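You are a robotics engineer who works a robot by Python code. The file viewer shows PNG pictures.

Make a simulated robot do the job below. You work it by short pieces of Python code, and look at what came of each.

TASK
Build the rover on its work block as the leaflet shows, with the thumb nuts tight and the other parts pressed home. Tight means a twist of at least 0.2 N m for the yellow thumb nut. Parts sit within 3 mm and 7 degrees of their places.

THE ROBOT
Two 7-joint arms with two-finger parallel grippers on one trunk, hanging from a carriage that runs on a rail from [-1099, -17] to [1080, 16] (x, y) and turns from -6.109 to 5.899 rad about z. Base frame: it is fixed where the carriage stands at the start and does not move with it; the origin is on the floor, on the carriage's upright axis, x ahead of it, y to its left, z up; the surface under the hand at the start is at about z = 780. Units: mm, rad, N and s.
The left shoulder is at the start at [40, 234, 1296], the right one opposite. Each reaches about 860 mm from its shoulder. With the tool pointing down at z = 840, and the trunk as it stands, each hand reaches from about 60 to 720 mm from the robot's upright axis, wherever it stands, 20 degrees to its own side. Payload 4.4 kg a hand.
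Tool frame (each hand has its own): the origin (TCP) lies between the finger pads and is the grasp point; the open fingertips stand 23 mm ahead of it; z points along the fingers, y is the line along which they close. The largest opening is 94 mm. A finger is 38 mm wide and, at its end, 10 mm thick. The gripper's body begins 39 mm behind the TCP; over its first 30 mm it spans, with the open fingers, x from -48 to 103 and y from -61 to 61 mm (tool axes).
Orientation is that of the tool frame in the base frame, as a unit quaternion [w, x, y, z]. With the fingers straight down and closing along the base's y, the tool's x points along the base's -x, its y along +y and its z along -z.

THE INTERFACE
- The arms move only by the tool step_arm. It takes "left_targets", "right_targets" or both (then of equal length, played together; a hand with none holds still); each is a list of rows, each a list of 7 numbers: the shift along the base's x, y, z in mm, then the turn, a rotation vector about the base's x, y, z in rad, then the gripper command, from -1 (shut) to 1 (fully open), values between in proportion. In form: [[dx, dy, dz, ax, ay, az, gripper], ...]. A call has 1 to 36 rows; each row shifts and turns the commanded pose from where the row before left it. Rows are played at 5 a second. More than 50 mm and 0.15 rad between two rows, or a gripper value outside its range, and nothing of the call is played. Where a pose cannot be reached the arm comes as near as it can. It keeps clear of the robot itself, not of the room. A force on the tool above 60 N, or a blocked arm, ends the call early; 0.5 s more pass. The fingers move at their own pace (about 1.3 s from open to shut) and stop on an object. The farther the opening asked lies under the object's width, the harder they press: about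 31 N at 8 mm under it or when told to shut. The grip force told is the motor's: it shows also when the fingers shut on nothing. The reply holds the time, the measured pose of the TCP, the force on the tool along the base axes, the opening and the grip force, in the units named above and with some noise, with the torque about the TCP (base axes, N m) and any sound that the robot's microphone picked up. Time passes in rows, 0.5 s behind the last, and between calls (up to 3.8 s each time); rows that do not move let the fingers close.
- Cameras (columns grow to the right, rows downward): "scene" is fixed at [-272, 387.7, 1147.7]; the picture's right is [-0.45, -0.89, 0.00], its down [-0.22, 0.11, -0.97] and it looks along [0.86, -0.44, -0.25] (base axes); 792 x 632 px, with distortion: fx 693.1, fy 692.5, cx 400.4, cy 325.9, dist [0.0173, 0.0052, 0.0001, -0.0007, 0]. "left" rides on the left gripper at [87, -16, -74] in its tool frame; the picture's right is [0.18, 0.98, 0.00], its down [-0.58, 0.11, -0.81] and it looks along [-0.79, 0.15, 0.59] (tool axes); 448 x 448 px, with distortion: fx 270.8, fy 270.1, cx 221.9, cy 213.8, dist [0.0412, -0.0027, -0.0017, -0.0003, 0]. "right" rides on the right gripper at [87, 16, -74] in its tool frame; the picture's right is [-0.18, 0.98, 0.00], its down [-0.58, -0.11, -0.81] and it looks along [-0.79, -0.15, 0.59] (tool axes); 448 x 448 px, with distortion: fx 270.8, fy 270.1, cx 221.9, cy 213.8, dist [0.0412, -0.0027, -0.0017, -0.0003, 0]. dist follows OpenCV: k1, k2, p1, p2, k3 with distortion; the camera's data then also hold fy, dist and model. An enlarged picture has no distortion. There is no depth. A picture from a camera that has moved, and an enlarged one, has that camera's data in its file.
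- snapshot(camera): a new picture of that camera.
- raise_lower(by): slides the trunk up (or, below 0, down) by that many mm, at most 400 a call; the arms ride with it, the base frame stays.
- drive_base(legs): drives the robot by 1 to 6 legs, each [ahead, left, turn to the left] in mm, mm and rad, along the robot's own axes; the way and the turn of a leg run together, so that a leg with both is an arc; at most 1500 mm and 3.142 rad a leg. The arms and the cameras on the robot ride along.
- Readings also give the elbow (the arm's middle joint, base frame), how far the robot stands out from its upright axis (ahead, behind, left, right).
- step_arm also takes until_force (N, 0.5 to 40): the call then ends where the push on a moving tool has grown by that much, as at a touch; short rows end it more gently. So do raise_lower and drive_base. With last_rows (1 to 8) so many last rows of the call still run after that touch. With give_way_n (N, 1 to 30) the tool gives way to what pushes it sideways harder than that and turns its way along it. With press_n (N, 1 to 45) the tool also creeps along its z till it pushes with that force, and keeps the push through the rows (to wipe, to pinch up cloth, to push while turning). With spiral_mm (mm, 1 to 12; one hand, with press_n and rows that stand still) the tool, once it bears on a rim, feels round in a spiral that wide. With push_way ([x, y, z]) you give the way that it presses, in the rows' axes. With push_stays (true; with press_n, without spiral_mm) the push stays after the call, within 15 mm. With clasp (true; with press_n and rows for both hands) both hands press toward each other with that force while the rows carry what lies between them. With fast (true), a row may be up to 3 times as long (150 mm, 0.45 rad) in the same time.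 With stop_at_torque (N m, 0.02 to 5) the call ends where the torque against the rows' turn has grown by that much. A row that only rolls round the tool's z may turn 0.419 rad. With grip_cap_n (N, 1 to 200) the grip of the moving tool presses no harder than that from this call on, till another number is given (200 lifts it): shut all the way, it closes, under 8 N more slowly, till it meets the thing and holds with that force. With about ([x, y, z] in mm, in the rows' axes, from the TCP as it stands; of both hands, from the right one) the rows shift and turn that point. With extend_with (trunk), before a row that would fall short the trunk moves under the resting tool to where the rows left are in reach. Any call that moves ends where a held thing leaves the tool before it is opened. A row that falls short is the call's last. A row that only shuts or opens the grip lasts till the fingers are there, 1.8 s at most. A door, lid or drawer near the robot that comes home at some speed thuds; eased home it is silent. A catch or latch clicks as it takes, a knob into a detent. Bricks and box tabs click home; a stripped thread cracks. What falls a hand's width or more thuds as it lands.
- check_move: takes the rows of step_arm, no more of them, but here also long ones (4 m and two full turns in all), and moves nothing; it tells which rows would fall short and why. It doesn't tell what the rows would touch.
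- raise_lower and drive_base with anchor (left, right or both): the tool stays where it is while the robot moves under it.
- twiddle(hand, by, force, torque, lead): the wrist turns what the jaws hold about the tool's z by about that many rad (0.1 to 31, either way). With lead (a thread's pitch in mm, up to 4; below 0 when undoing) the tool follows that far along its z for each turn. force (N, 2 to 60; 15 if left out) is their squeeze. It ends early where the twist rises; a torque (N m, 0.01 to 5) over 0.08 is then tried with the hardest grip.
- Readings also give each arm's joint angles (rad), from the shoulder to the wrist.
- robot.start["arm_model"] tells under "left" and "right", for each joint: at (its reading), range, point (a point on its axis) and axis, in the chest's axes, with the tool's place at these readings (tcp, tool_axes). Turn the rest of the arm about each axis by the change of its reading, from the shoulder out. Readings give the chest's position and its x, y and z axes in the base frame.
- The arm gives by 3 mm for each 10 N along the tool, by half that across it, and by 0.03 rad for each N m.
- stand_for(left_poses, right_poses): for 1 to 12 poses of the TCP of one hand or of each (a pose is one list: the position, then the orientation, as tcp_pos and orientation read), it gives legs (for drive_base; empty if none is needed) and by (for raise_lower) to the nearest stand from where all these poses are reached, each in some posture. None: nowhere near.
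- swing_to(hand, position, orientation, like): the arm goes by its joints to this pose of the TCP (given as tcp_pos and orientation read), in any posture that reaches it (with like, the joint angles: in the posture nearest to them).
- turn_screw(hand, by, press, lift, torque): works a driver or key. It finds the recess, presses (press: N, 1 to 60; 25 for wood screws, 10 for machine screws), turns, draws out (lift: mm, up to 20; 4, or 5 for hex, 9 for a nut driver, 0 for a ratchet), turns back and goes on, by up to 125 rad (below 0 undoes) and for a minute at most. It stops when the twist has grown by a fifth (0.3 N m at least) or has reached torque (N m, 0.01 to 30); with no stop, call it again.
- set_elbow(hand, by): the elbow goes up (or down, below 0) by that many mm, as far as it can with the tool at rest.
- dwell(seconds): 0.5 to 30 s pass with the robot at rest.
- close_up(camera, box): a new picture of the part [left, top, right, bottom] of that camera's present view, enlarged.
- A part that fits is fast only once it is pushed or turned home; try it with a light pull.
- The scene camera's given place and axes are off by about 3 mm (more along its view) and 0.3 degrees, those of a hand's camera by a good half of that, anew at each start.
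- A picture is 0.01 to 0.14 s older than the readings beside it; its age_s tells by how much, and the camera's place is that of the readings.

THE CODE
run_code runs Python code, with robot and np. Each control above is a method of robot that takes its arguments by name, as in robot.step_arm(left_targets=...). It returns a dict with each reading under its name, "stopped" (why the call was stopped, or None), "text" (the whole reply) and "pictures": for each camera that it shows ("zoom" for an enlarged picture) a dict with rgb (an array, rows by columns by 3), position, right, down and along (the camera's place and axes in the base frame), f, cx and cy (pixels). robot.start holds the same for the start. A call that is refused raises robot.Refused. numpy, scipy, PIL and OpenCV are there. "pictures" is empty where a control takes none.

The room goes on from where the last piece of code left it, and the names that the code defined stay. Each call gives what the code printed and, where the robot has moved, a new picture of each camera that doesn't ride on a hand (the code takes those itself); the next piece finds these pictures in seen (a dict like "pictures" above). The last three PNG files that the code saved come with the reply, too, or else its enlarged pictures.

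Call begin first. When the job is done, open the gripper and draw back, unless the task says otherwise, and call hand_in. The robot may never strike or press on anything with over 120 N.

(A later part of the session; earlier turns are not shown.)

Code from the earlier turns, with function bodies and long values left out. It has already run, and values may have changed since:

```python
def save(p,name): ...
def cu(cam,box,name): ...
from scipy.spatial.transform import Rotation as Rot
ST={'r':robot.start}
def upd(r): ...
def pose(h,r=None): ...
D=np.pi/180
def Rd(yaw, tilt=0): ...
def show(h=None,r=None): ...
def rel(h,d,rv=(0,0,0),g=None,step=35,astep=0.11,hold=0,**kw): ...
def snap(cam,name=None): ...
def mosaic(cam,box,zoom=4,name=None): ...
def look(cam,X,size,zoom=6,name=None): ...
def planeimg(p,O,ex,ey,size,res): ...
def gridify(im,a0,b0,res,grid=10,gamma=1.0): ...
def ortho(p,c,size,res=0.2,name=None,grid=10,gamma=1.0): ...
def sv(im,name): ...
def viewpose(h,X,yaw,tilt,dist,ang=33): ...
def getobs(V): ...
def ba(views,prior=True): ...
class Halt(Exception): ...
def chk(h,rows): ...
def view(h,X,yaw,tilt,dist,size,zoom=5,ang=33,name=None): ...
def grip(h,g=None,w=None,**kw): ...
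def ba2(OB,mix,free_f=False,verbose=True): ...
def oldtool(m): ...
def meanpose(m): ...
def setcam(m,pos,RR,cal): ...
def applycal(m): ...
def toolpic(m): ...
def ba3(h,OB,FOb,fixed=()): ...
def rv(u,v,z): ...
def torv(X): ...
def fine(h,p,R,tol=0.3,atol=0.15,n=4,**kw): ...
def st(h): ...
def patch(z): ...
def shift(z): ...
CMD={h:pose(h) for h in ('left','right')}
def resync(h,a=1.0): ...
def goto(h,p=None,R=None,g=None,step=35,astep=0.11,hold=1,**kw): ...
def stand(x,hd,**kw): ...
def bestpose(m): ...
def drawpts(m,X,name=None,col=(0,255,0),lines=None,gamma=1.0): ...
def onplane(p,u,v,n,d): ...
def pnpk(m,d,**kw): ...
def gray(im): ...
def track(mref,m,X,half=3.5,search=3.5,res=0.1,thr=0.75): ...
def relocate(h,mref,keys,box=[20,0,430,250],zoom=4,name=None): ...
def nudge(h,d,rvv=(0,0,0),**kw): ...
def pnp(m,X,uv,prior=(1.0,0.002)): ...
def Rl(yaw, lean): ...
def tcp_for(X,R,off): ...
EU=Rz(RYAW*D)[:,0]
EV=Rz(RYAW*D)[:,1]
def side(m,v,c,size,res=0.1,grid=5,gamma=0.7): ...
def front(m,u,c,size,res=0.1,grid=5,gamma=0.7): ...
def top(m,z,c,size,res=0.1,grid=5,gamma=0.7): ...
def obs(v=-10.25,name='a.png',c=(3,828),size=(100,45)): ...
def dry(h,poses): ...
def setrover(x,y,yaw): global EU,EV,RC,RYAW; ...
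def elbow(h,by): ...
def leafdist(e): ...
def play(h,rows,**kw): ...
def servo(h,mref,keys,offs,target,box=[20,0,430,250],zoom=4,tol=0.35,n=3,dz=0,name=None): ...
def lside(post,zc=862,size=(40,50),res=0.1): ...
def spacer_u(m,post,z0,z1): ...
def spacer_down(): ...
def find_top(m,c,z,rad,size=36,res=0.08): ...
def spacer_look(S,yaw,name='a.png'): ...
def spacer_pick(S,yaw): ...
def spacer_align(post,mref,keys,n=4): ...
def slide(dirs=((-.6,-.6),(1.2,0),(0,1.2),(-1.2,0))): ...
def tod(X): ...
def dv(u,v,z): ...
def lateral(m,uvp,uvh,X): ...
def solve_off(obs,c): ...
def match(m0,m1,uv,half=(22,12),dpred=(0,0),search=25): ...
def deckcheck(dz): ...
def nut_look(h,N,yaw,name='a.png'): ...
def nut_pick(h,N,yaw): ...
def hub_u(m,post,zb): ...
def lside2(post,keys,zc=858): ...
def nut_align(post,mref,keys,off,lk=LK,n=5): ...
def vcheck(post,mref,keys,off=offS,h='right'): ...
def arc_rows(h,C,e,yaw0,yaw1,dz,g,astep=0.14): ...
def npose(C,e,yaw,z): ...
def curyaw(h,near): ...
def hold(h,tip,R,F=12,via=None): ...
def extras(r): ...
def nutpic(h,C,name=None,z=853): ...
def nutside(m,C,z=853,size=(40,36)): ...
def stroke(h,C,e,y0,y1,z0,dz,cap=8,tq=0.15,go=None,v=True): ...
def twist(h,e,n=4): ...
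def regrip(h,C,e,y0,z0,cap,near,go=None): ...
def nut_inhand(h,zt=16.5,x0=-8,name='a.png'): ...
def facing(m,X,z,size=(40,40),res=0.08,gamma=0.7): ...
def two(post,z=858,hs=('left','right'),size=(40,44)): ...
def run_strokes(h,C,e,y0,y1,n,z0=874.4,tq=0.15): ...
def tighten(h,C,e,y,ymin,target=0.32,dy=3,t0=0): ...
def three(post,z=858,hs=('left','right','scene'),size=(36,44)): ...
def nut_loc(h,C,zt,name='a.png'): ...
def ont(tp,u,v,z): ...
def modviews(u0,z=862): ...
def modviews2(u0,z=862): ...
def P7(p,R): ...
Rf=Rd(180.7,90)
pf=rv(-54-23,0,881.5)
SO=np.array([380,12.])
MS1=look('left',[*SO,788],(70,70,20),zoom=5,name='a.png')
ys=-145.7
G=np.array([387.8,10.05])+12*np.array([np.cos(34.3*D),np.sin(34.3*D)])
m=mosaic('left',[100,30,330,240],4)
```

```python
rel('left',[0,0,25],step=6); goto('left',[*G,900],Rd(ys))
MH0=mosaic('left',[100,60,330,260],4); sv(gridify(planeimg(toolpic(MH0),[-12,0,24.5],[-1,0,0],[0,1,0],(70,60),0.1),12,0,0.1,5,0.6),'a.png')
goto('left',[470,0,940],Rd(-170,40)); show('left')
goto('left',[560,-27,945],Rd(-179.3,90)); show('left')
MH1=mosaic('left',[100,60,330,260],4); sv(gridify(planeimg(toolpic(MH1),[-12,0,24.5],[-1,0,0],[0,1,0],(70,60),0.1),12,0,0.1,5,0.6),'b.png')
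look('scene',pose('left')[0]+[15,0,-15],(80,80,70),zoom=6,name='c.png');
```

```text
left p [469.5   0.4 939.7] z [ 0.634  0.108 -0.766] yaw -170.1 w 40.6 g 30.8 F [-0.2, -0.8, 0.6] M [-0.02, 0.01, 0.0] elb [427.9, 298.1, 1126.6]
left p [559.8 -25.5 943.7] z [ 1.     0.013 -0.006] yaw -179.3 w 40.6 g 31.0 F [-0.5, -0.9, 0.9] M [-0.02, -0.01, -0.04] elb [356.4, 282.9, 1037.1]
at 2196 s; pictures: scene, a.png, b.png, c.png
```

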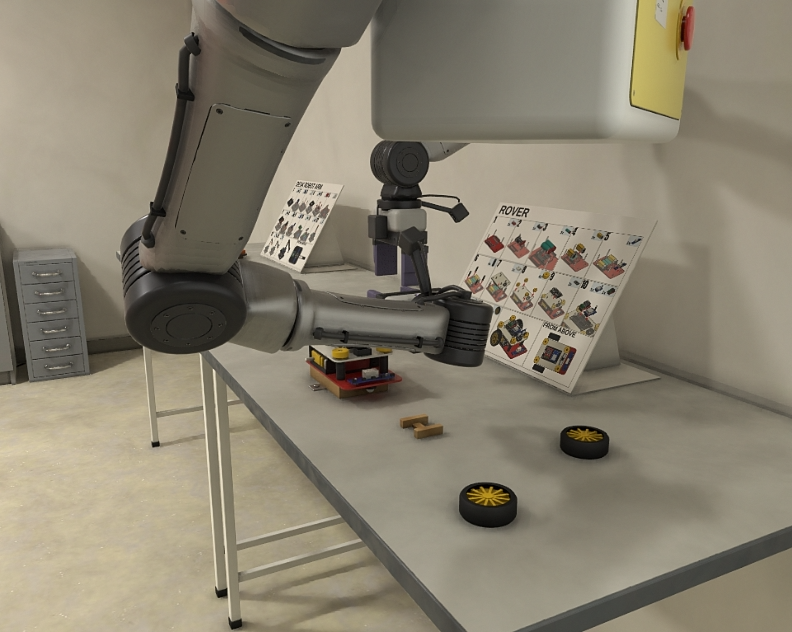

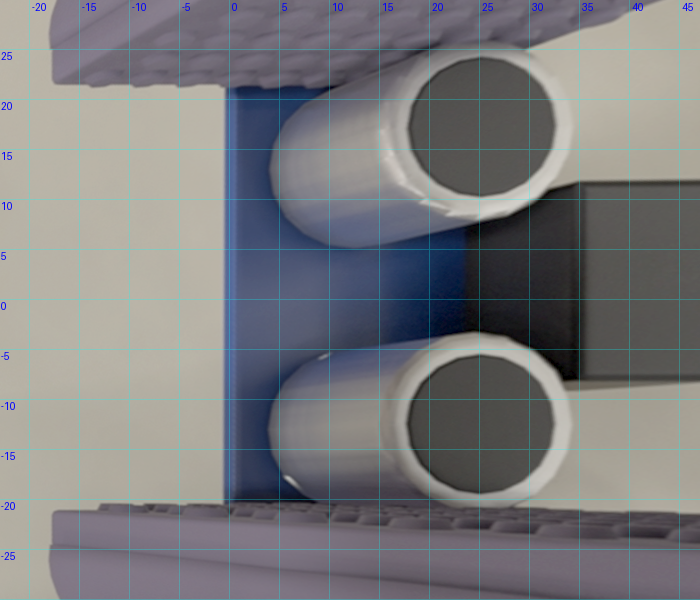

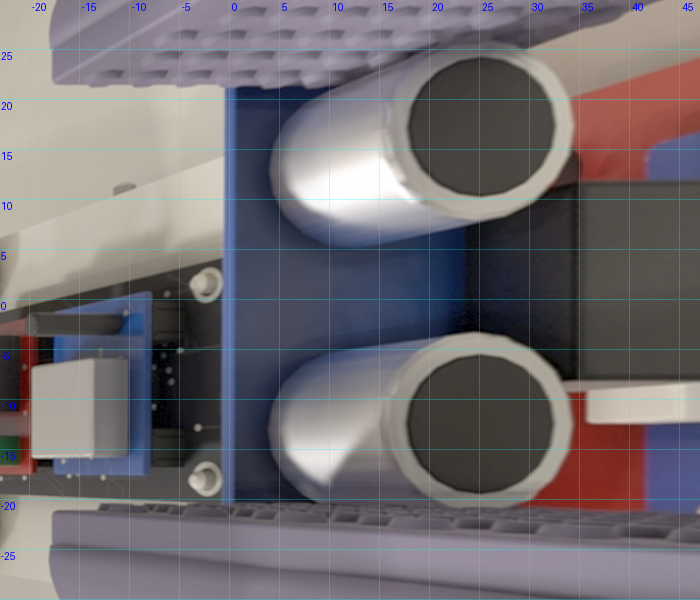

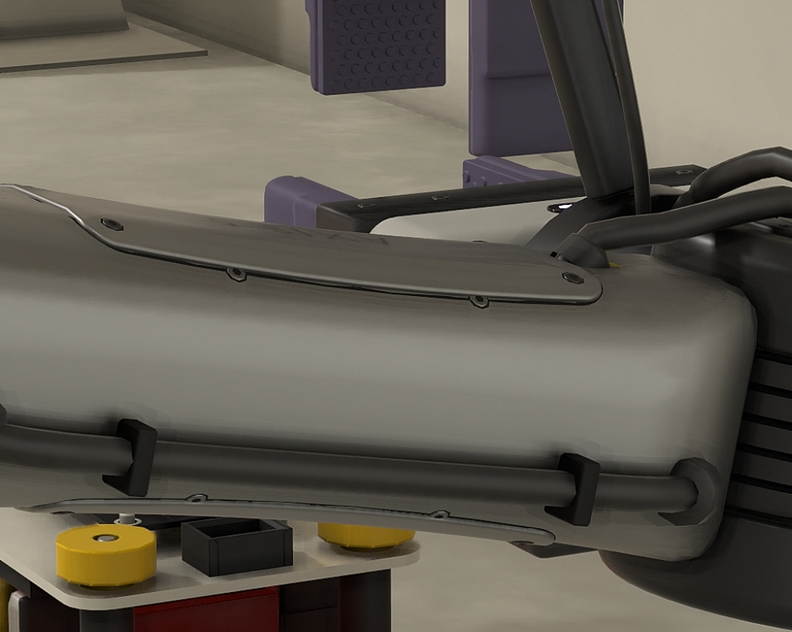

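```python
po,Ro=viewpose('right',rv(-50,0,860),90.7,-22,250,ang=41); print(po)
dry('right',[(po+[0,0,40],Ro),(po,Ro)])
goto('right',po+[10,0,45],Rd(90.7,-10)); show('right'); goto('right',po,Ro); show('right')
offS_=np.array([-36.3,0,19.9]); Rf=Rd(-179.3,90)
goto('left',tcp_for(rv(-57.9,0,895),Rf,offS_),Rf); goto('left',tcp_for(rv(-57.9,0,866),Rf,offS_),Rf,step=8); show('left')
def sonviews(z=860):
    m=mosaic('left',[130,120,320,270],4); mr=look('right',rv(-58,0,z),(44,40,40),zoom=6)
    a=front(m,-64.3,(0,z),(44,44),0.08,grid=2,gamma=0.5); b=side(mr,-9,(-58,z),(44,44),0.08,grid=2,gamma=0.5)
    sv(np.hstack([a,b]),'a.png'); save(m,'b.png'); return m,mr
m,mr=sonviews(); save(snap('right'),'c.png')
```

```text
[ 682.001 -140.668  937.477]
3 every row is in reach
right p [ 690.2 -141.9  983.5] z [-0.005  0.173 -0.985] yaw 90.6 w 93.8 g 0.0 F [0.9, -0.2, 0.1] M [-0.02, -0.02, 0.0] elb [628.1, -451.2, 1293.7]
right p [ 682.5 -141.6  937.9] z [-0.008  0.38  -0.925] yaw 90.7 w 93.8 g 0.0 F [-0.1, 0.5, 0.3] M [-0.03, 0.02, -0.01] elb [625.0, -451.1, 1290.7]
left p [652.3 -26.7 903. ] z [1.    0.013 0.   ] yaw -179.3 w 40.6 g 31.4 F [-0.4, 0.1, 0.9] M [-0.03, 0.0, -0.01] elb [364.6, 241.2, 1036.1]
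at 2200 s; pictures: scene, a.png, b.png, c.png
```

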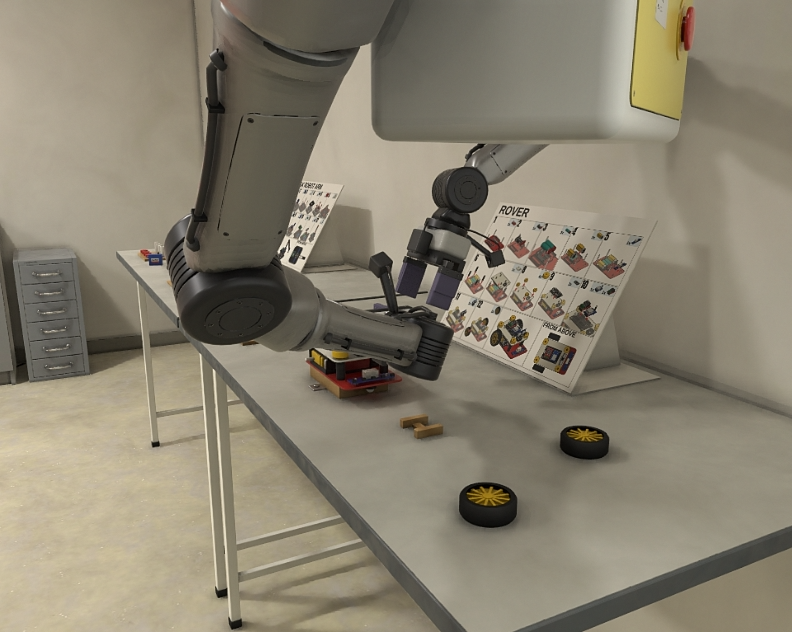

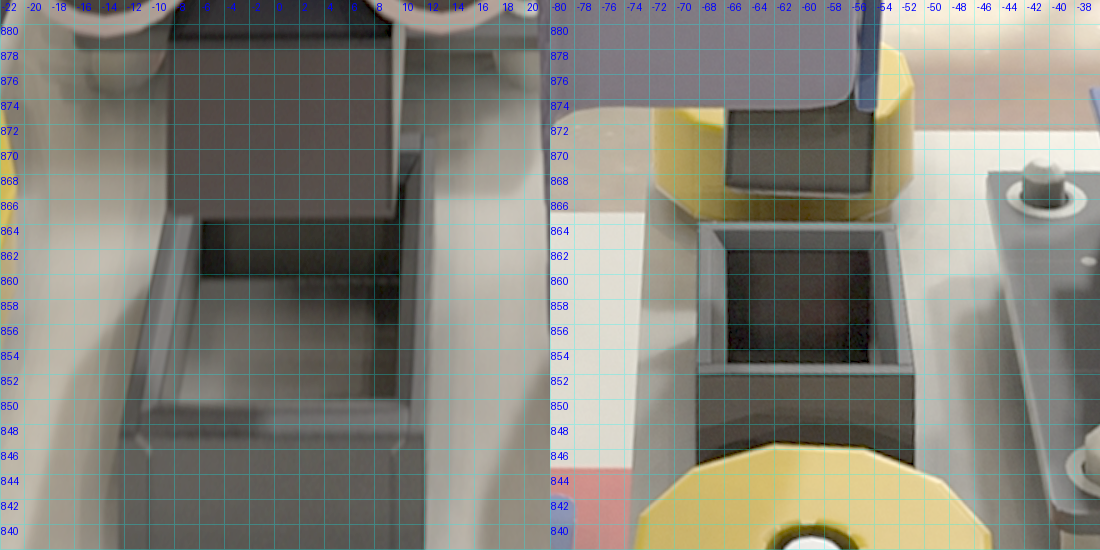

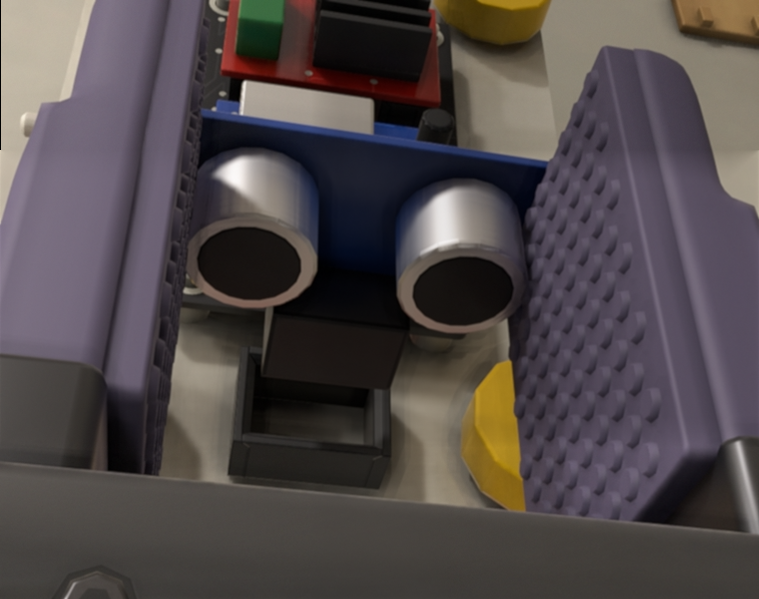

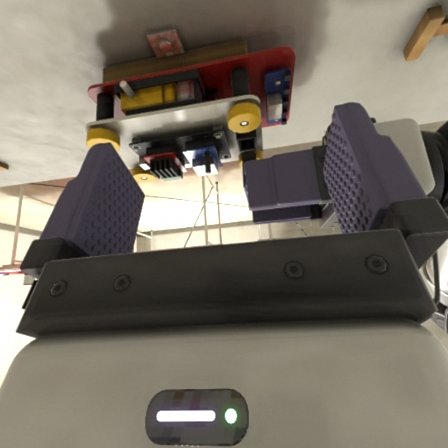

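```python
p,R=CMD['left']; X=p+R@offS_; R2=Rot.from_rotvec(-2.3*D*EV).as_matrix()@R
goto('left',tcp_for(X+0.4*EU-0.2*EV+[0,0,-9.5],R2,offS_),R2,step=3,astep=0.02,until_force=3); show('left')
m,mr=sonviews(857)
```

```text
left p [650.3 -27.7 892.2] z [0.999 0.014 0.042] yaw -179.2 w 40.6 g 31.4 F [0.0, -0.2, 0.2] M [-0.02, 0.0, 0.0] elb [359.1, 231.0, 1029.9]
at 2202 s; pictures: scene, a.png, b.png
```

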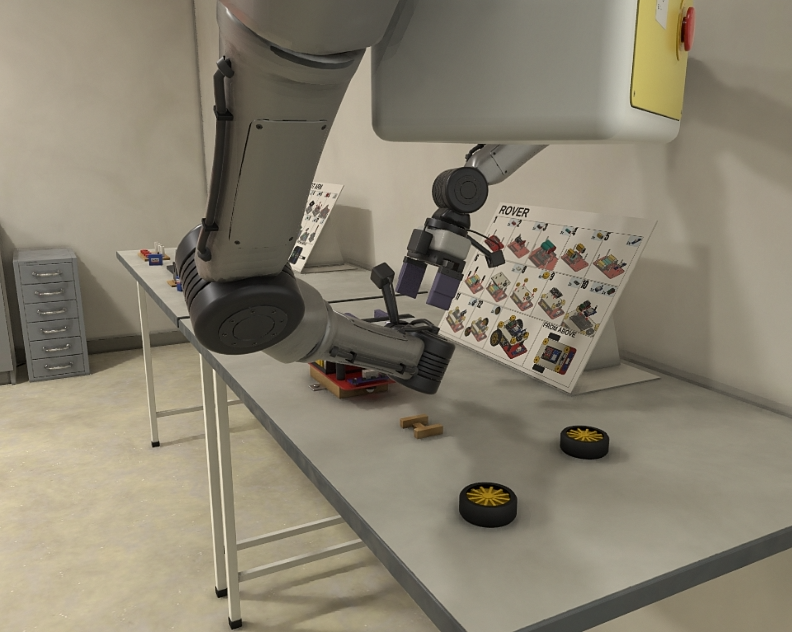

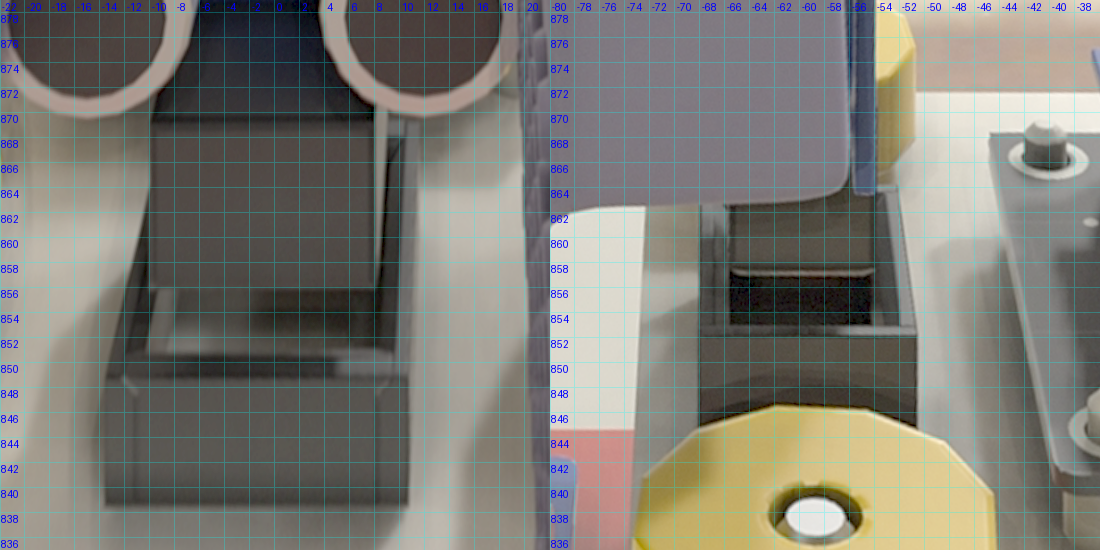

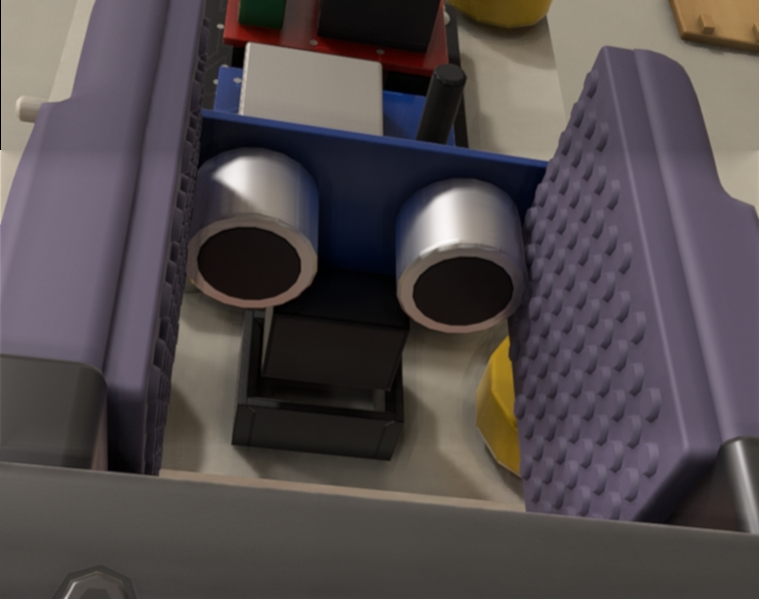

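```python
nudge('left',[0.45,0.1,-1.5]); r=rel('left',[0,0,-16],step=0.7,until_force=8); show('left'); m,mr=sonviews(854)
```

```text
STOPPED: stopped in row 10 (left hand): the force on the tool changed by as much as was asked; the commanded pose now lies on the row's line, as far along as t
left p [650.8 -27.1 887. ] z [0.999 0.011 0.05 ] yaw -179.3 w 40.6 g 31.0 F [-0.8, 0.1, 1.2] M [-0.03, -0.01, -0.04] elb [355.0, 232.8, 1025.6]
STOPPED: stopped in row 10 (left hand): the force on the tool changed by as much as was asked; the commanded pose now lies on the row's line, as far along as the tool got
at 2205 s; pictures: scene, a.png, b.png
```

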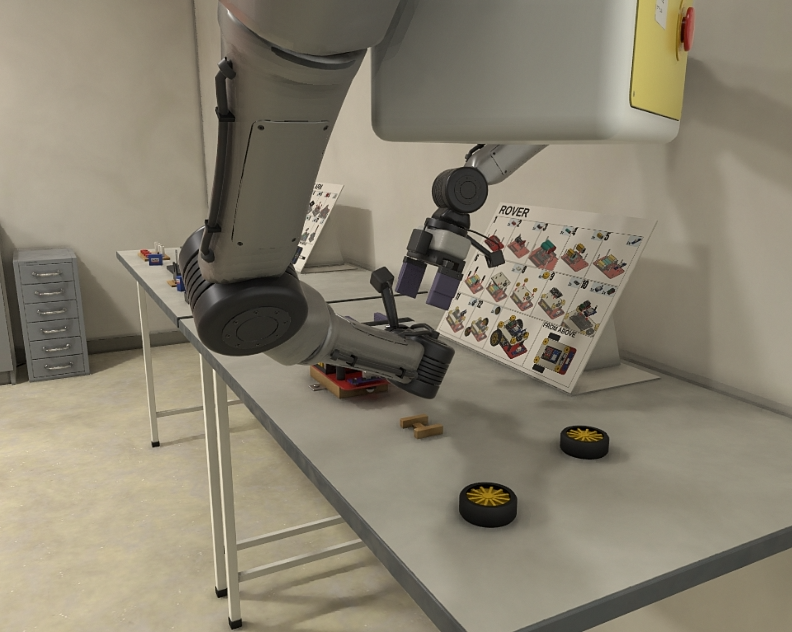

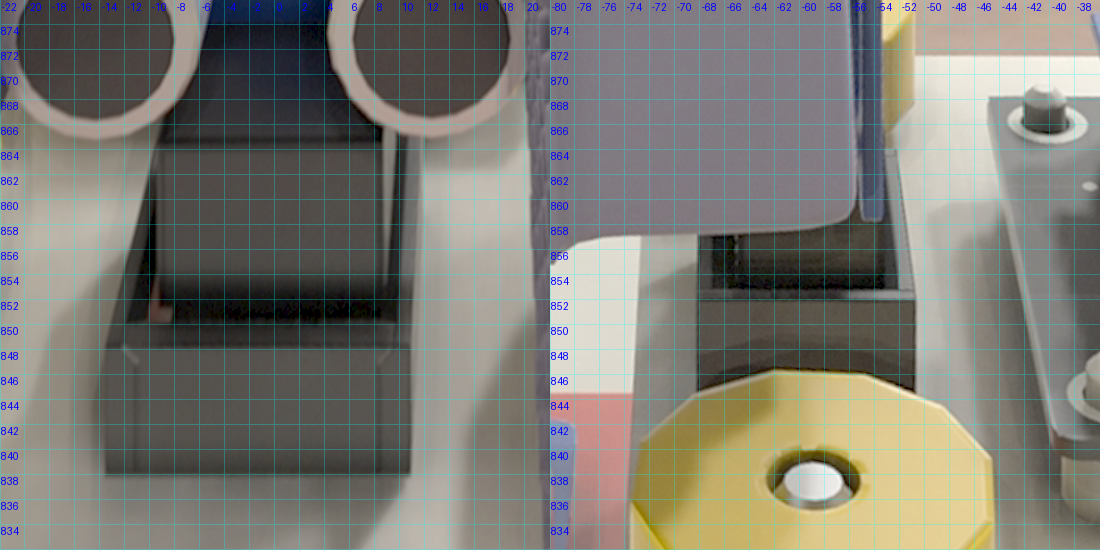

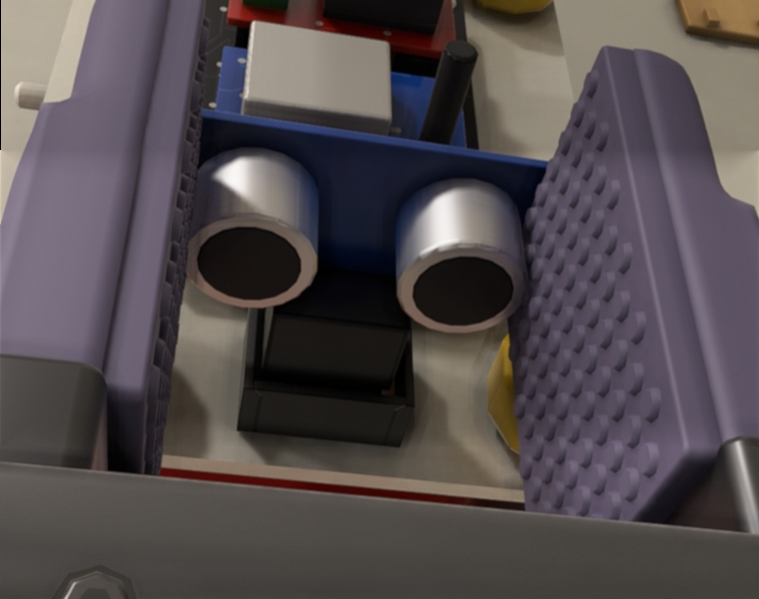

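```python
nudge('left',[-0.5,-0.55,0.2]); r=rel('left',[0,0,-13],step=0.6,until_force=8); show('left'); m,mr=sonviews(854)
```

```text
>> ['heard: snap']
STOPPED: stopped in row 18 (left hand): the force on the tool changed by as much as was asked; the commanded pose now lies on the row's line, as far along as t
left p [650.5 -28.4 879.9] z [0.999 0.014 0.045] yaw -179.2 w 40.6 g 30.8 F [0.0, 0.8, -0.6] M [-0.06, -0.01, 0.03] elb [354.3, 227.2, 1027.1]
STOPPED: stopped in row 18 (left hand): the force on the tool changed by as much as was asked; the commanded pose now lies on the row's line, as far along as the tool got
at 2209 s; pictures: scene, a.png, b.png
```

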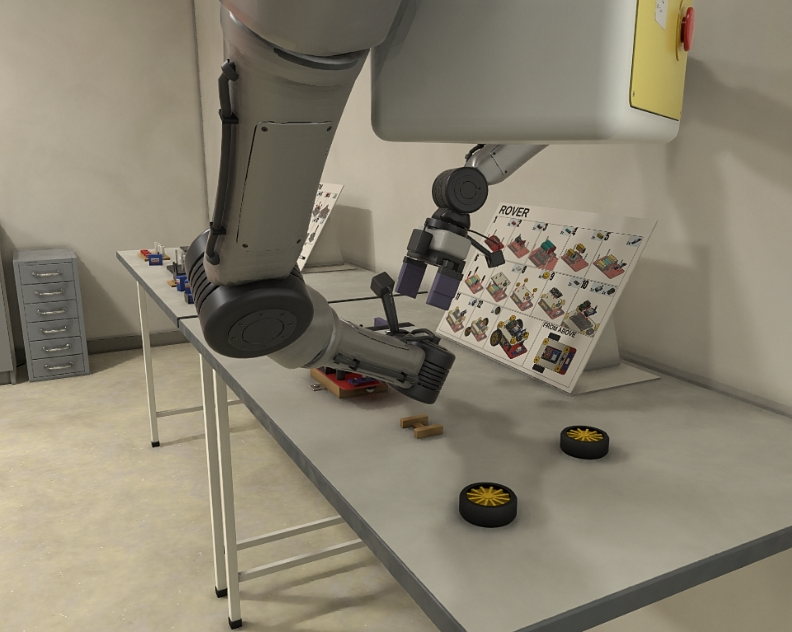

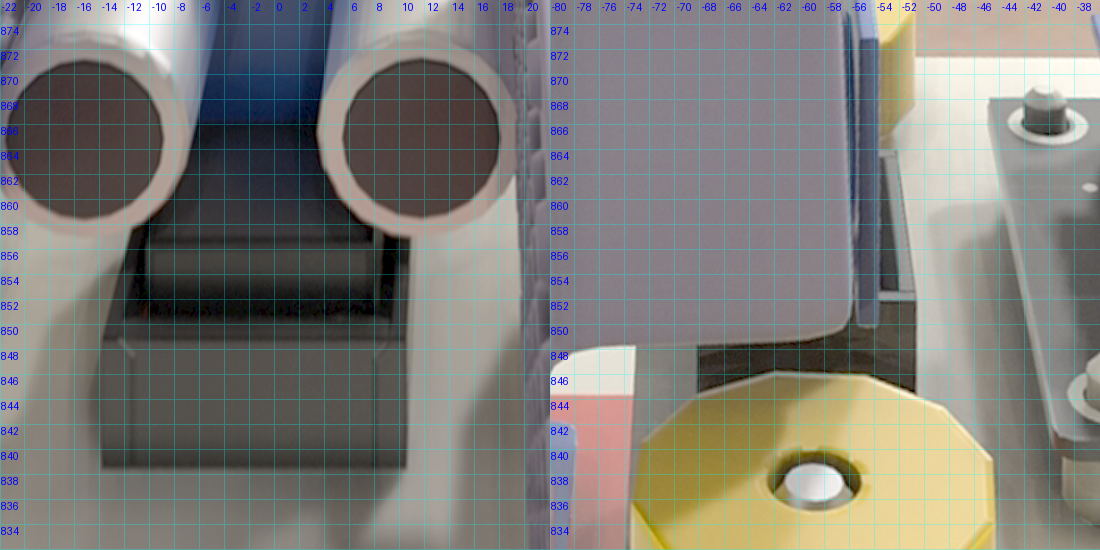

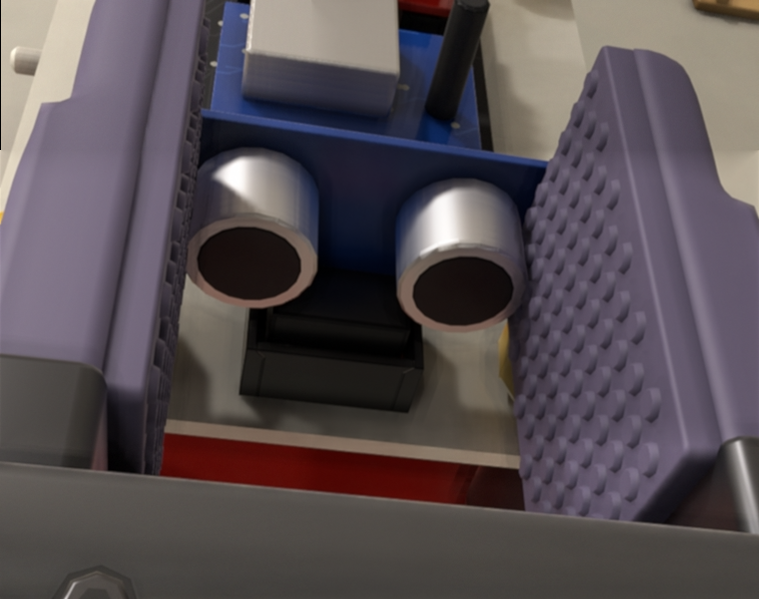

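```python
grip('left',w=58); r=nudge('left',[-35,0,2],step=5); rel('left',[-20,0,60],step=20)
mr=look('right',rv(-50,0,862),(70,50,50),zoom=6); sv(side(mr,-11,(-50,862),(70,56),0.08,grid=2,gamma=0.5),'a.png')
goto('left',[520,20,970],Rd(-170,45)); goto('left',[480,120,960],Rd(-120,0))
cu('scene',[295,305,415,405],'b.png'); show()
```

```text
left width 57.5 grip 0.2 F [0.2, 0.5, 0.0]
left p [480.5 120.7 959.1] z [ 0.001 -0.002 -1.   ] yaw -119.9 w 57.5 g 0.0 F [-1.0, 0.4, -0.5] M [0.01, 0.01, 0.0] elb [277.7, 352.5, 1003.6]
right p [ 682.2 -142.3  937. ] z [-0.007  0.377 -0.926] yaw 90.5 w 93.8 g 0.0 F [-0.7, 0.4, -0.3] M [0.0, 0.0, -0.01] elb [622.3, -450.9, 1286.9]
at 2219 s; pictures: scene, a.png, b.png
```

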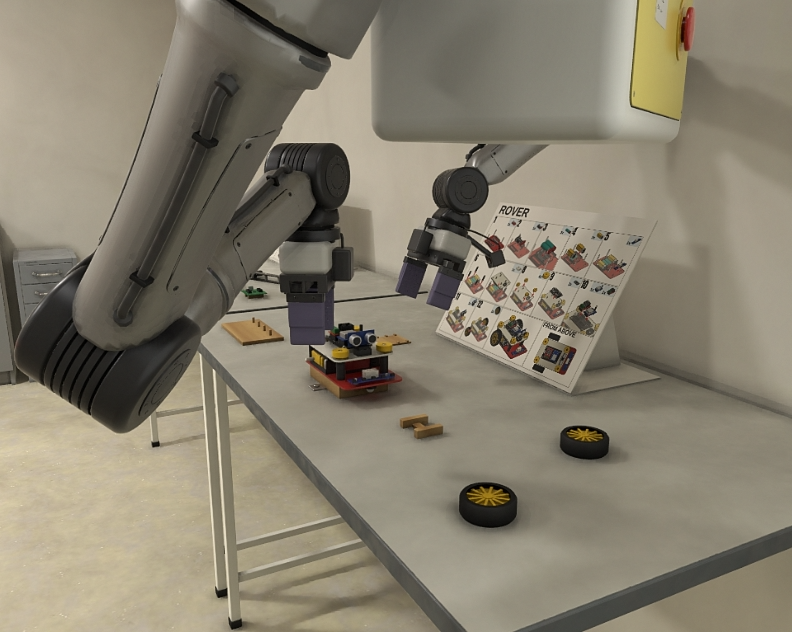

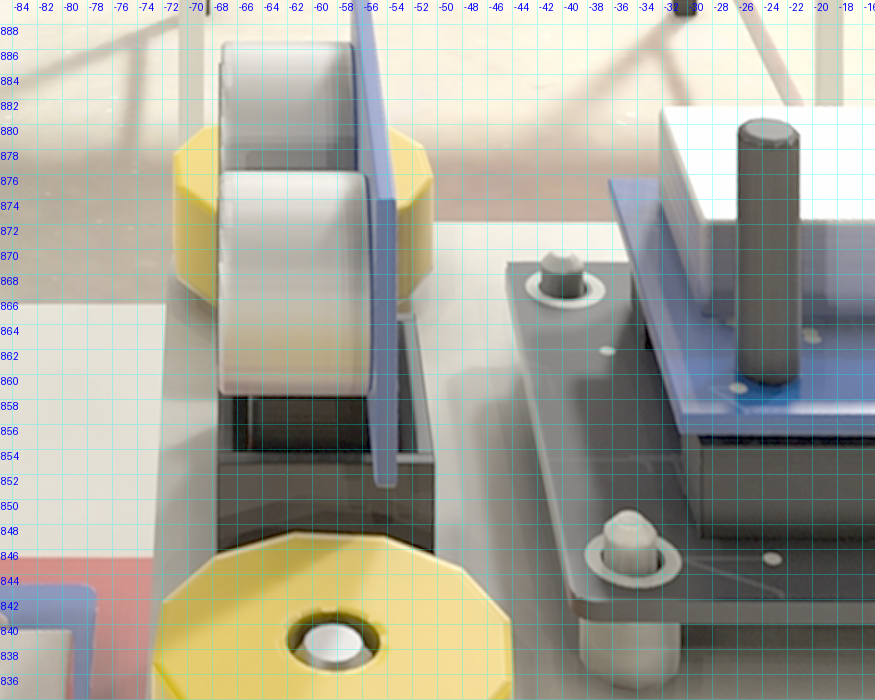

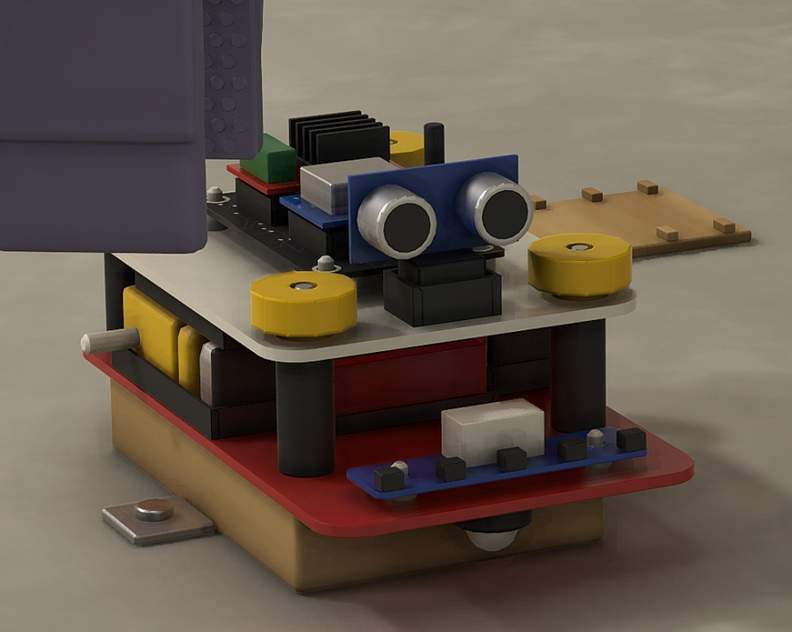

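```python
goto('right',[720,-90,975],Rd(90.7)); goto('left',[560,170,950],Rd(-89.3,-30)); grip('left',g=1)
stand(330,0.68)
RWL=Rd(-89.3,-40); pL=rv(29,93.3,828.5)
dry('left',[(pL+[0,30,60],RWL),(pL,RWL),(pL+[0,-15,0],RWL)])
goto('left',pL+[0,30,60],RWL); goto('left',pL+[0,10,0],RWL,step=12); goto('left',pL,RWL,step=4); upd(robot.dwell(seconds=0.5)); show()
REFL=mosaic('left',[20,110,420,300],4,'a.png')
sv(side(REFL,59.2,(0,830),(180,100),0.13,grid=5,gamma=0.7),'b.png')
```

```text
left width 93.5 grip 0.1 F [-0.6, 0.6, -0.4]
stand [331.1, 6.2, 0.671] None
4 every row is in reach
left p [759.   66.9 828.7] z [ 0.005 -0.642 -0.767] yaw -89.4 w 93.5 g 0.3 F [0.3, -0.2, -0.5] M [0.03, 0.01, 0.01] elb [450.6, 258.1, 1018.1]
right p [842.3 -60.8 972.6] z [-0.002  0.004 -1.   ] yaw 93.7 w 93.8 g 0.0 F [0.5, -0.5, -0.3] M [-0.01, -0.01, 0.0] elb [830.0, -352.1, 1284.7]
at 2231 s; pictures: scene, a.png, b.png
```

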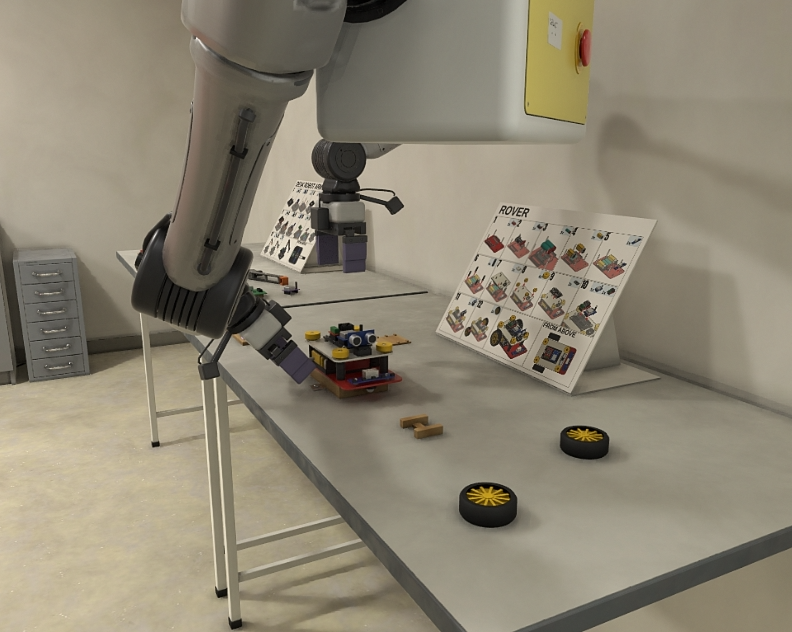

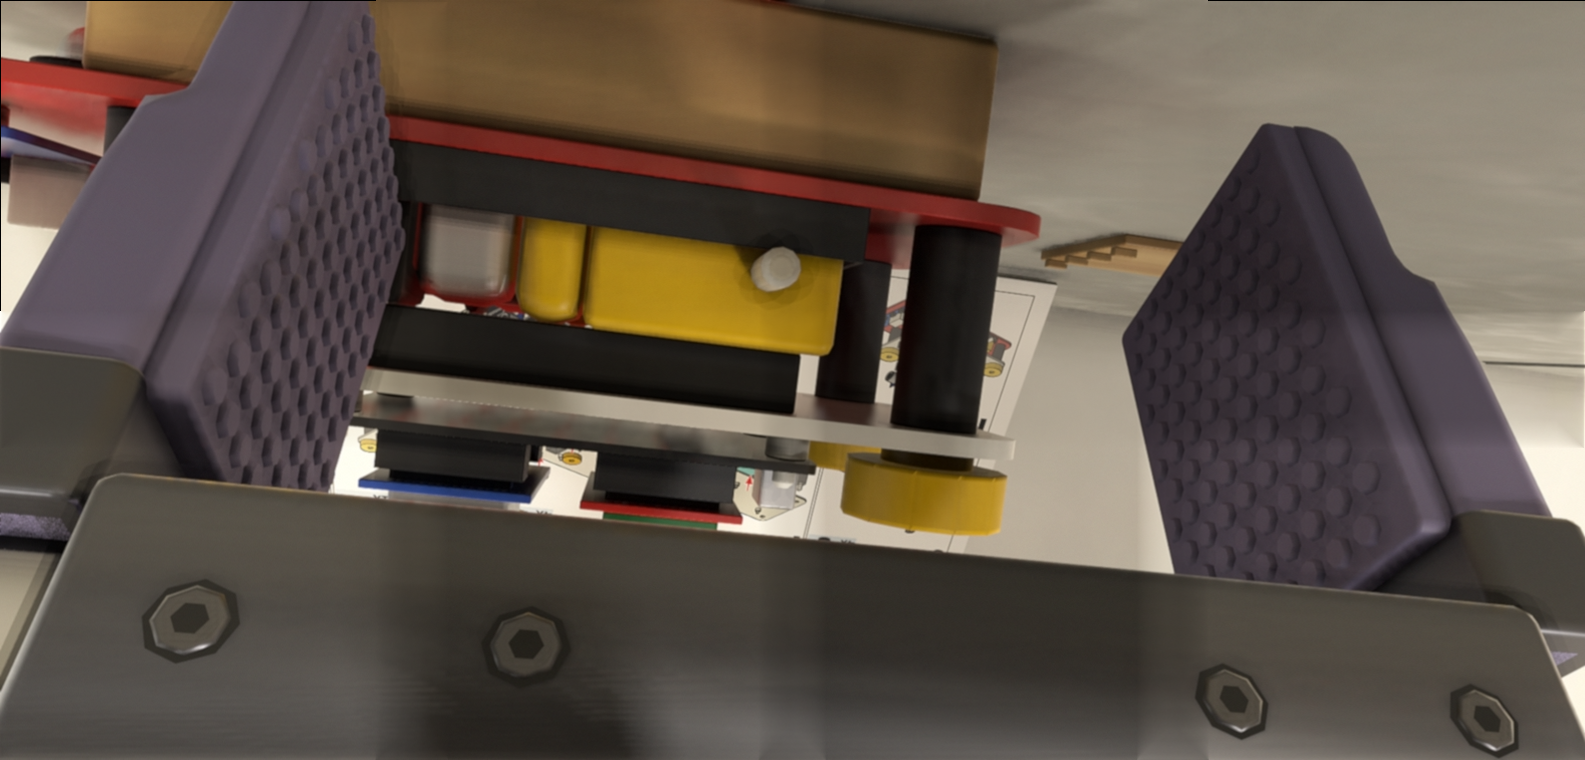

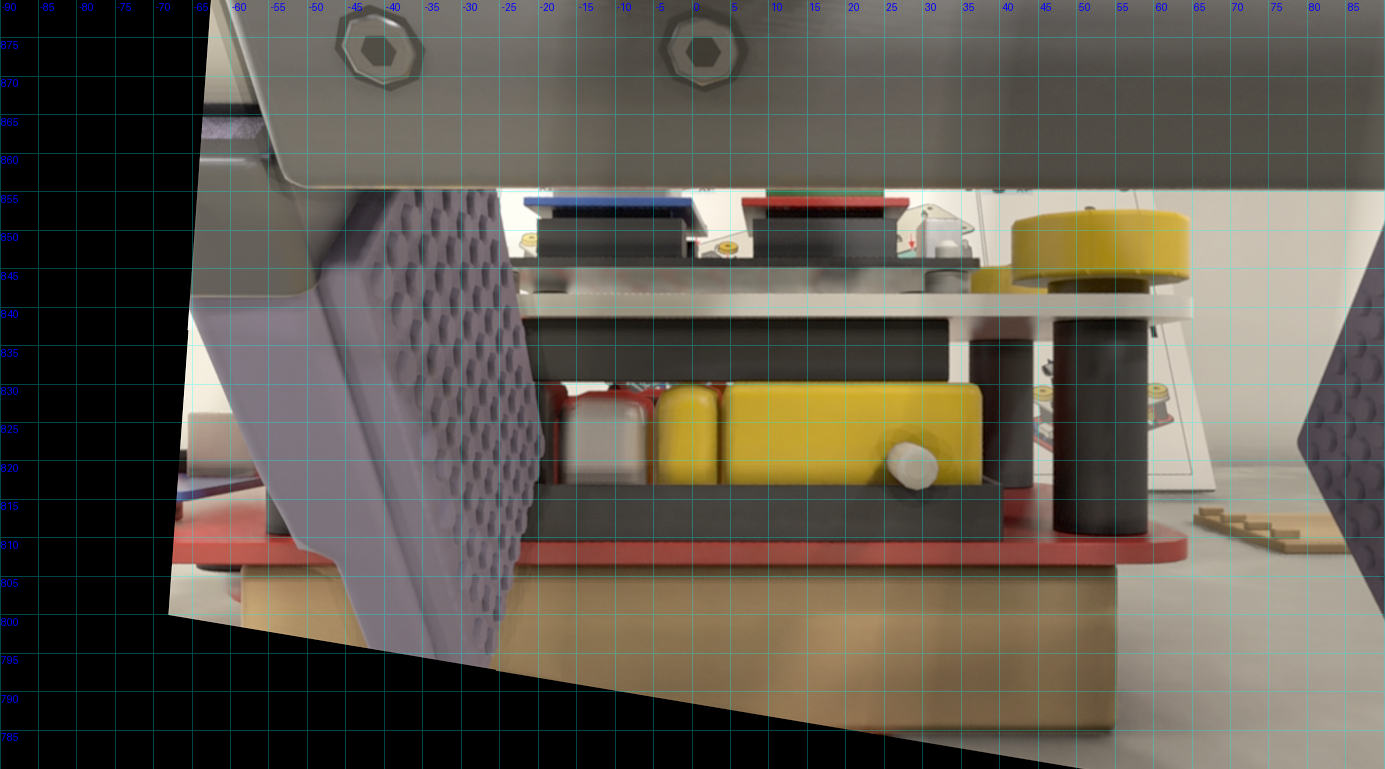

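```python
grip('left',w=45)
REFL2=mosaic('left',[0,90,420,260],4); sv(side(REFL2,50,(-10,825),(200,80),0.14,grid=5,gamma=0.7),'a.png')
grip('left',w=76)
goto('left',pL+[0,40,10],RWL,step=15); goto('left',pL+[-10,70,110],RWL)
RWR=Rd(90.7,-40); pR=rv(29,-93.3,828.5)
dry('right',[(pR+[0,-10,100],Rd(90.7,-20)),(pR+[0,-25,40],RWR),(pR,RWR),(pR+[0,15,0],RWR)])
goto('right',pR+[10,-10,110],Rd(90.7,-20)); show('right'); goto('right',pR+[0,-20,60],RWR); show('right')
```

```text
left width 45.0 grip 0.1 F [-0.1, 0.2, -0.3]
left width 75.8 grip 0.0 F [0.7, 0.3, 0.5]
4 every row is in reach
right p [ 771.1 -131.   940. ] z [-0.006  0.344 -0.939] yaw 90.7 w 93.8 g 0.1 F [0.4, 0.1, 0.2] M [-0.02, -0.02, 0.03] elb [746.8, -443.1, 1292.6]
right p [ 760.9 -139.3  890. ] z [-0.004  0.639 -0.77 ] yaw 90.6 w 93.8 g 0.0 F [-0.6, 0.2, 0.8] M [0.02, 0.01, 0.0] elb [748.8, -443.8, 1271.9]
at 2242 s; pictures: scene, a.png
```

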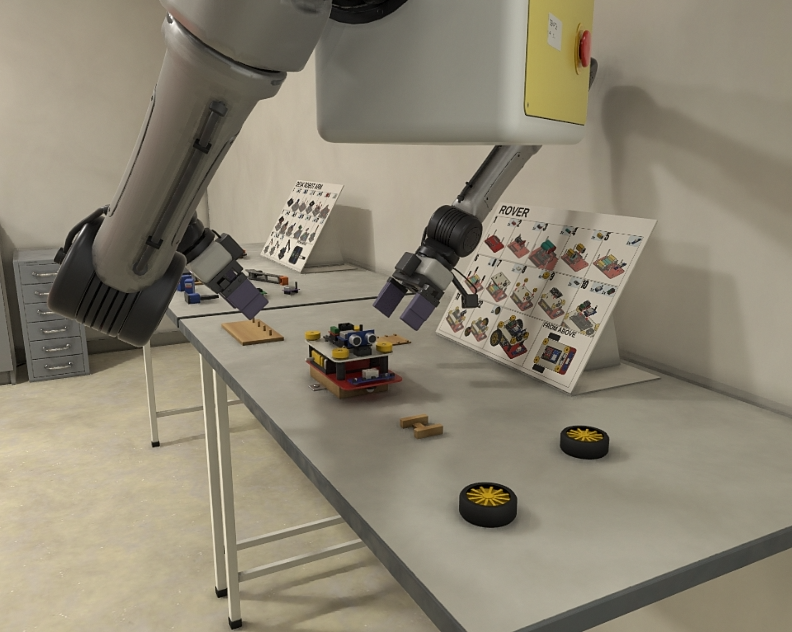

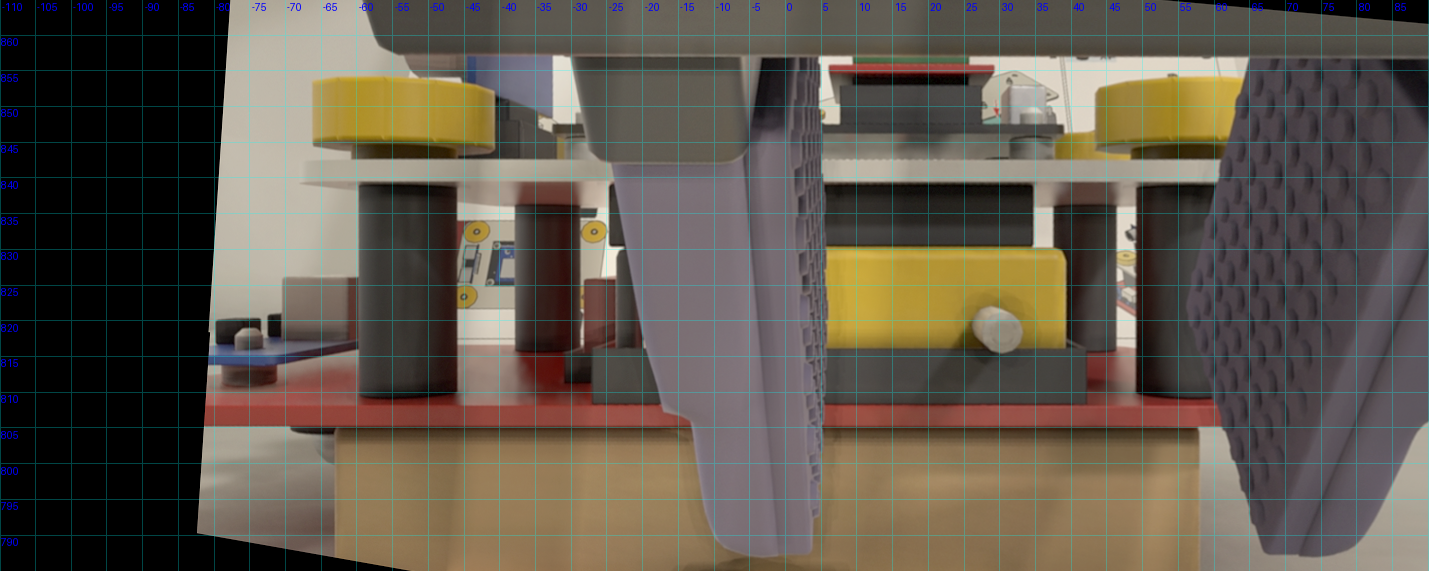

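```python
goto('right',pR+[0,-10,0],RWR,step=12); goto('right',pR,RWR,step=4); upd(robot.dwell(seconds=0.5)); show('right')
grip('right',w=45)
REFR2=mosaic('right',[28,90,448,260],4); sv(side(REFR2,-50,(-10,825),(200,80),0.14,grid=5,gamma=0.7),'a.png')
sv(side(REFR2,-59.2,(29,819),(30,24),0.05,grid=2,gamma=0.8),'b.png')
cu('scene',[360,180,560,380],'c.png')
grip('right',w=76); goto('right',pR+[0,-15,60],RWR,step=15); goto('right',pR+[0,20,140],Rd(120,-5)); show('right')
```

```text
right p [ 760.3 -120.3  828.2] z [-0.013  0.642 -0.767] yaw 90.7 w 93.8 g 0.1 F [-0.6, 0.0, -0.6] M [-0.01, 0.02, -0.02] elb [746.0, -425.2, 1211.9]
right width 44.9 grip 0.0 F [0.4, 0.8, -0.7]
right width 75.9 grip 0.1 F [0.6, 1.3, -0.4]
right p [761.3 -98.1 968.3] z [-0.037  0.076 -0.996] yaw 120.2 w 75.9 g 0.0 F [0.2, 0.8, -0.1] M [-0.03, 0.02, -0.02] elb [770.6, -418.3, 1242.9]
at 2254 s; pictures: scene, a.png, b.png, c.png
```

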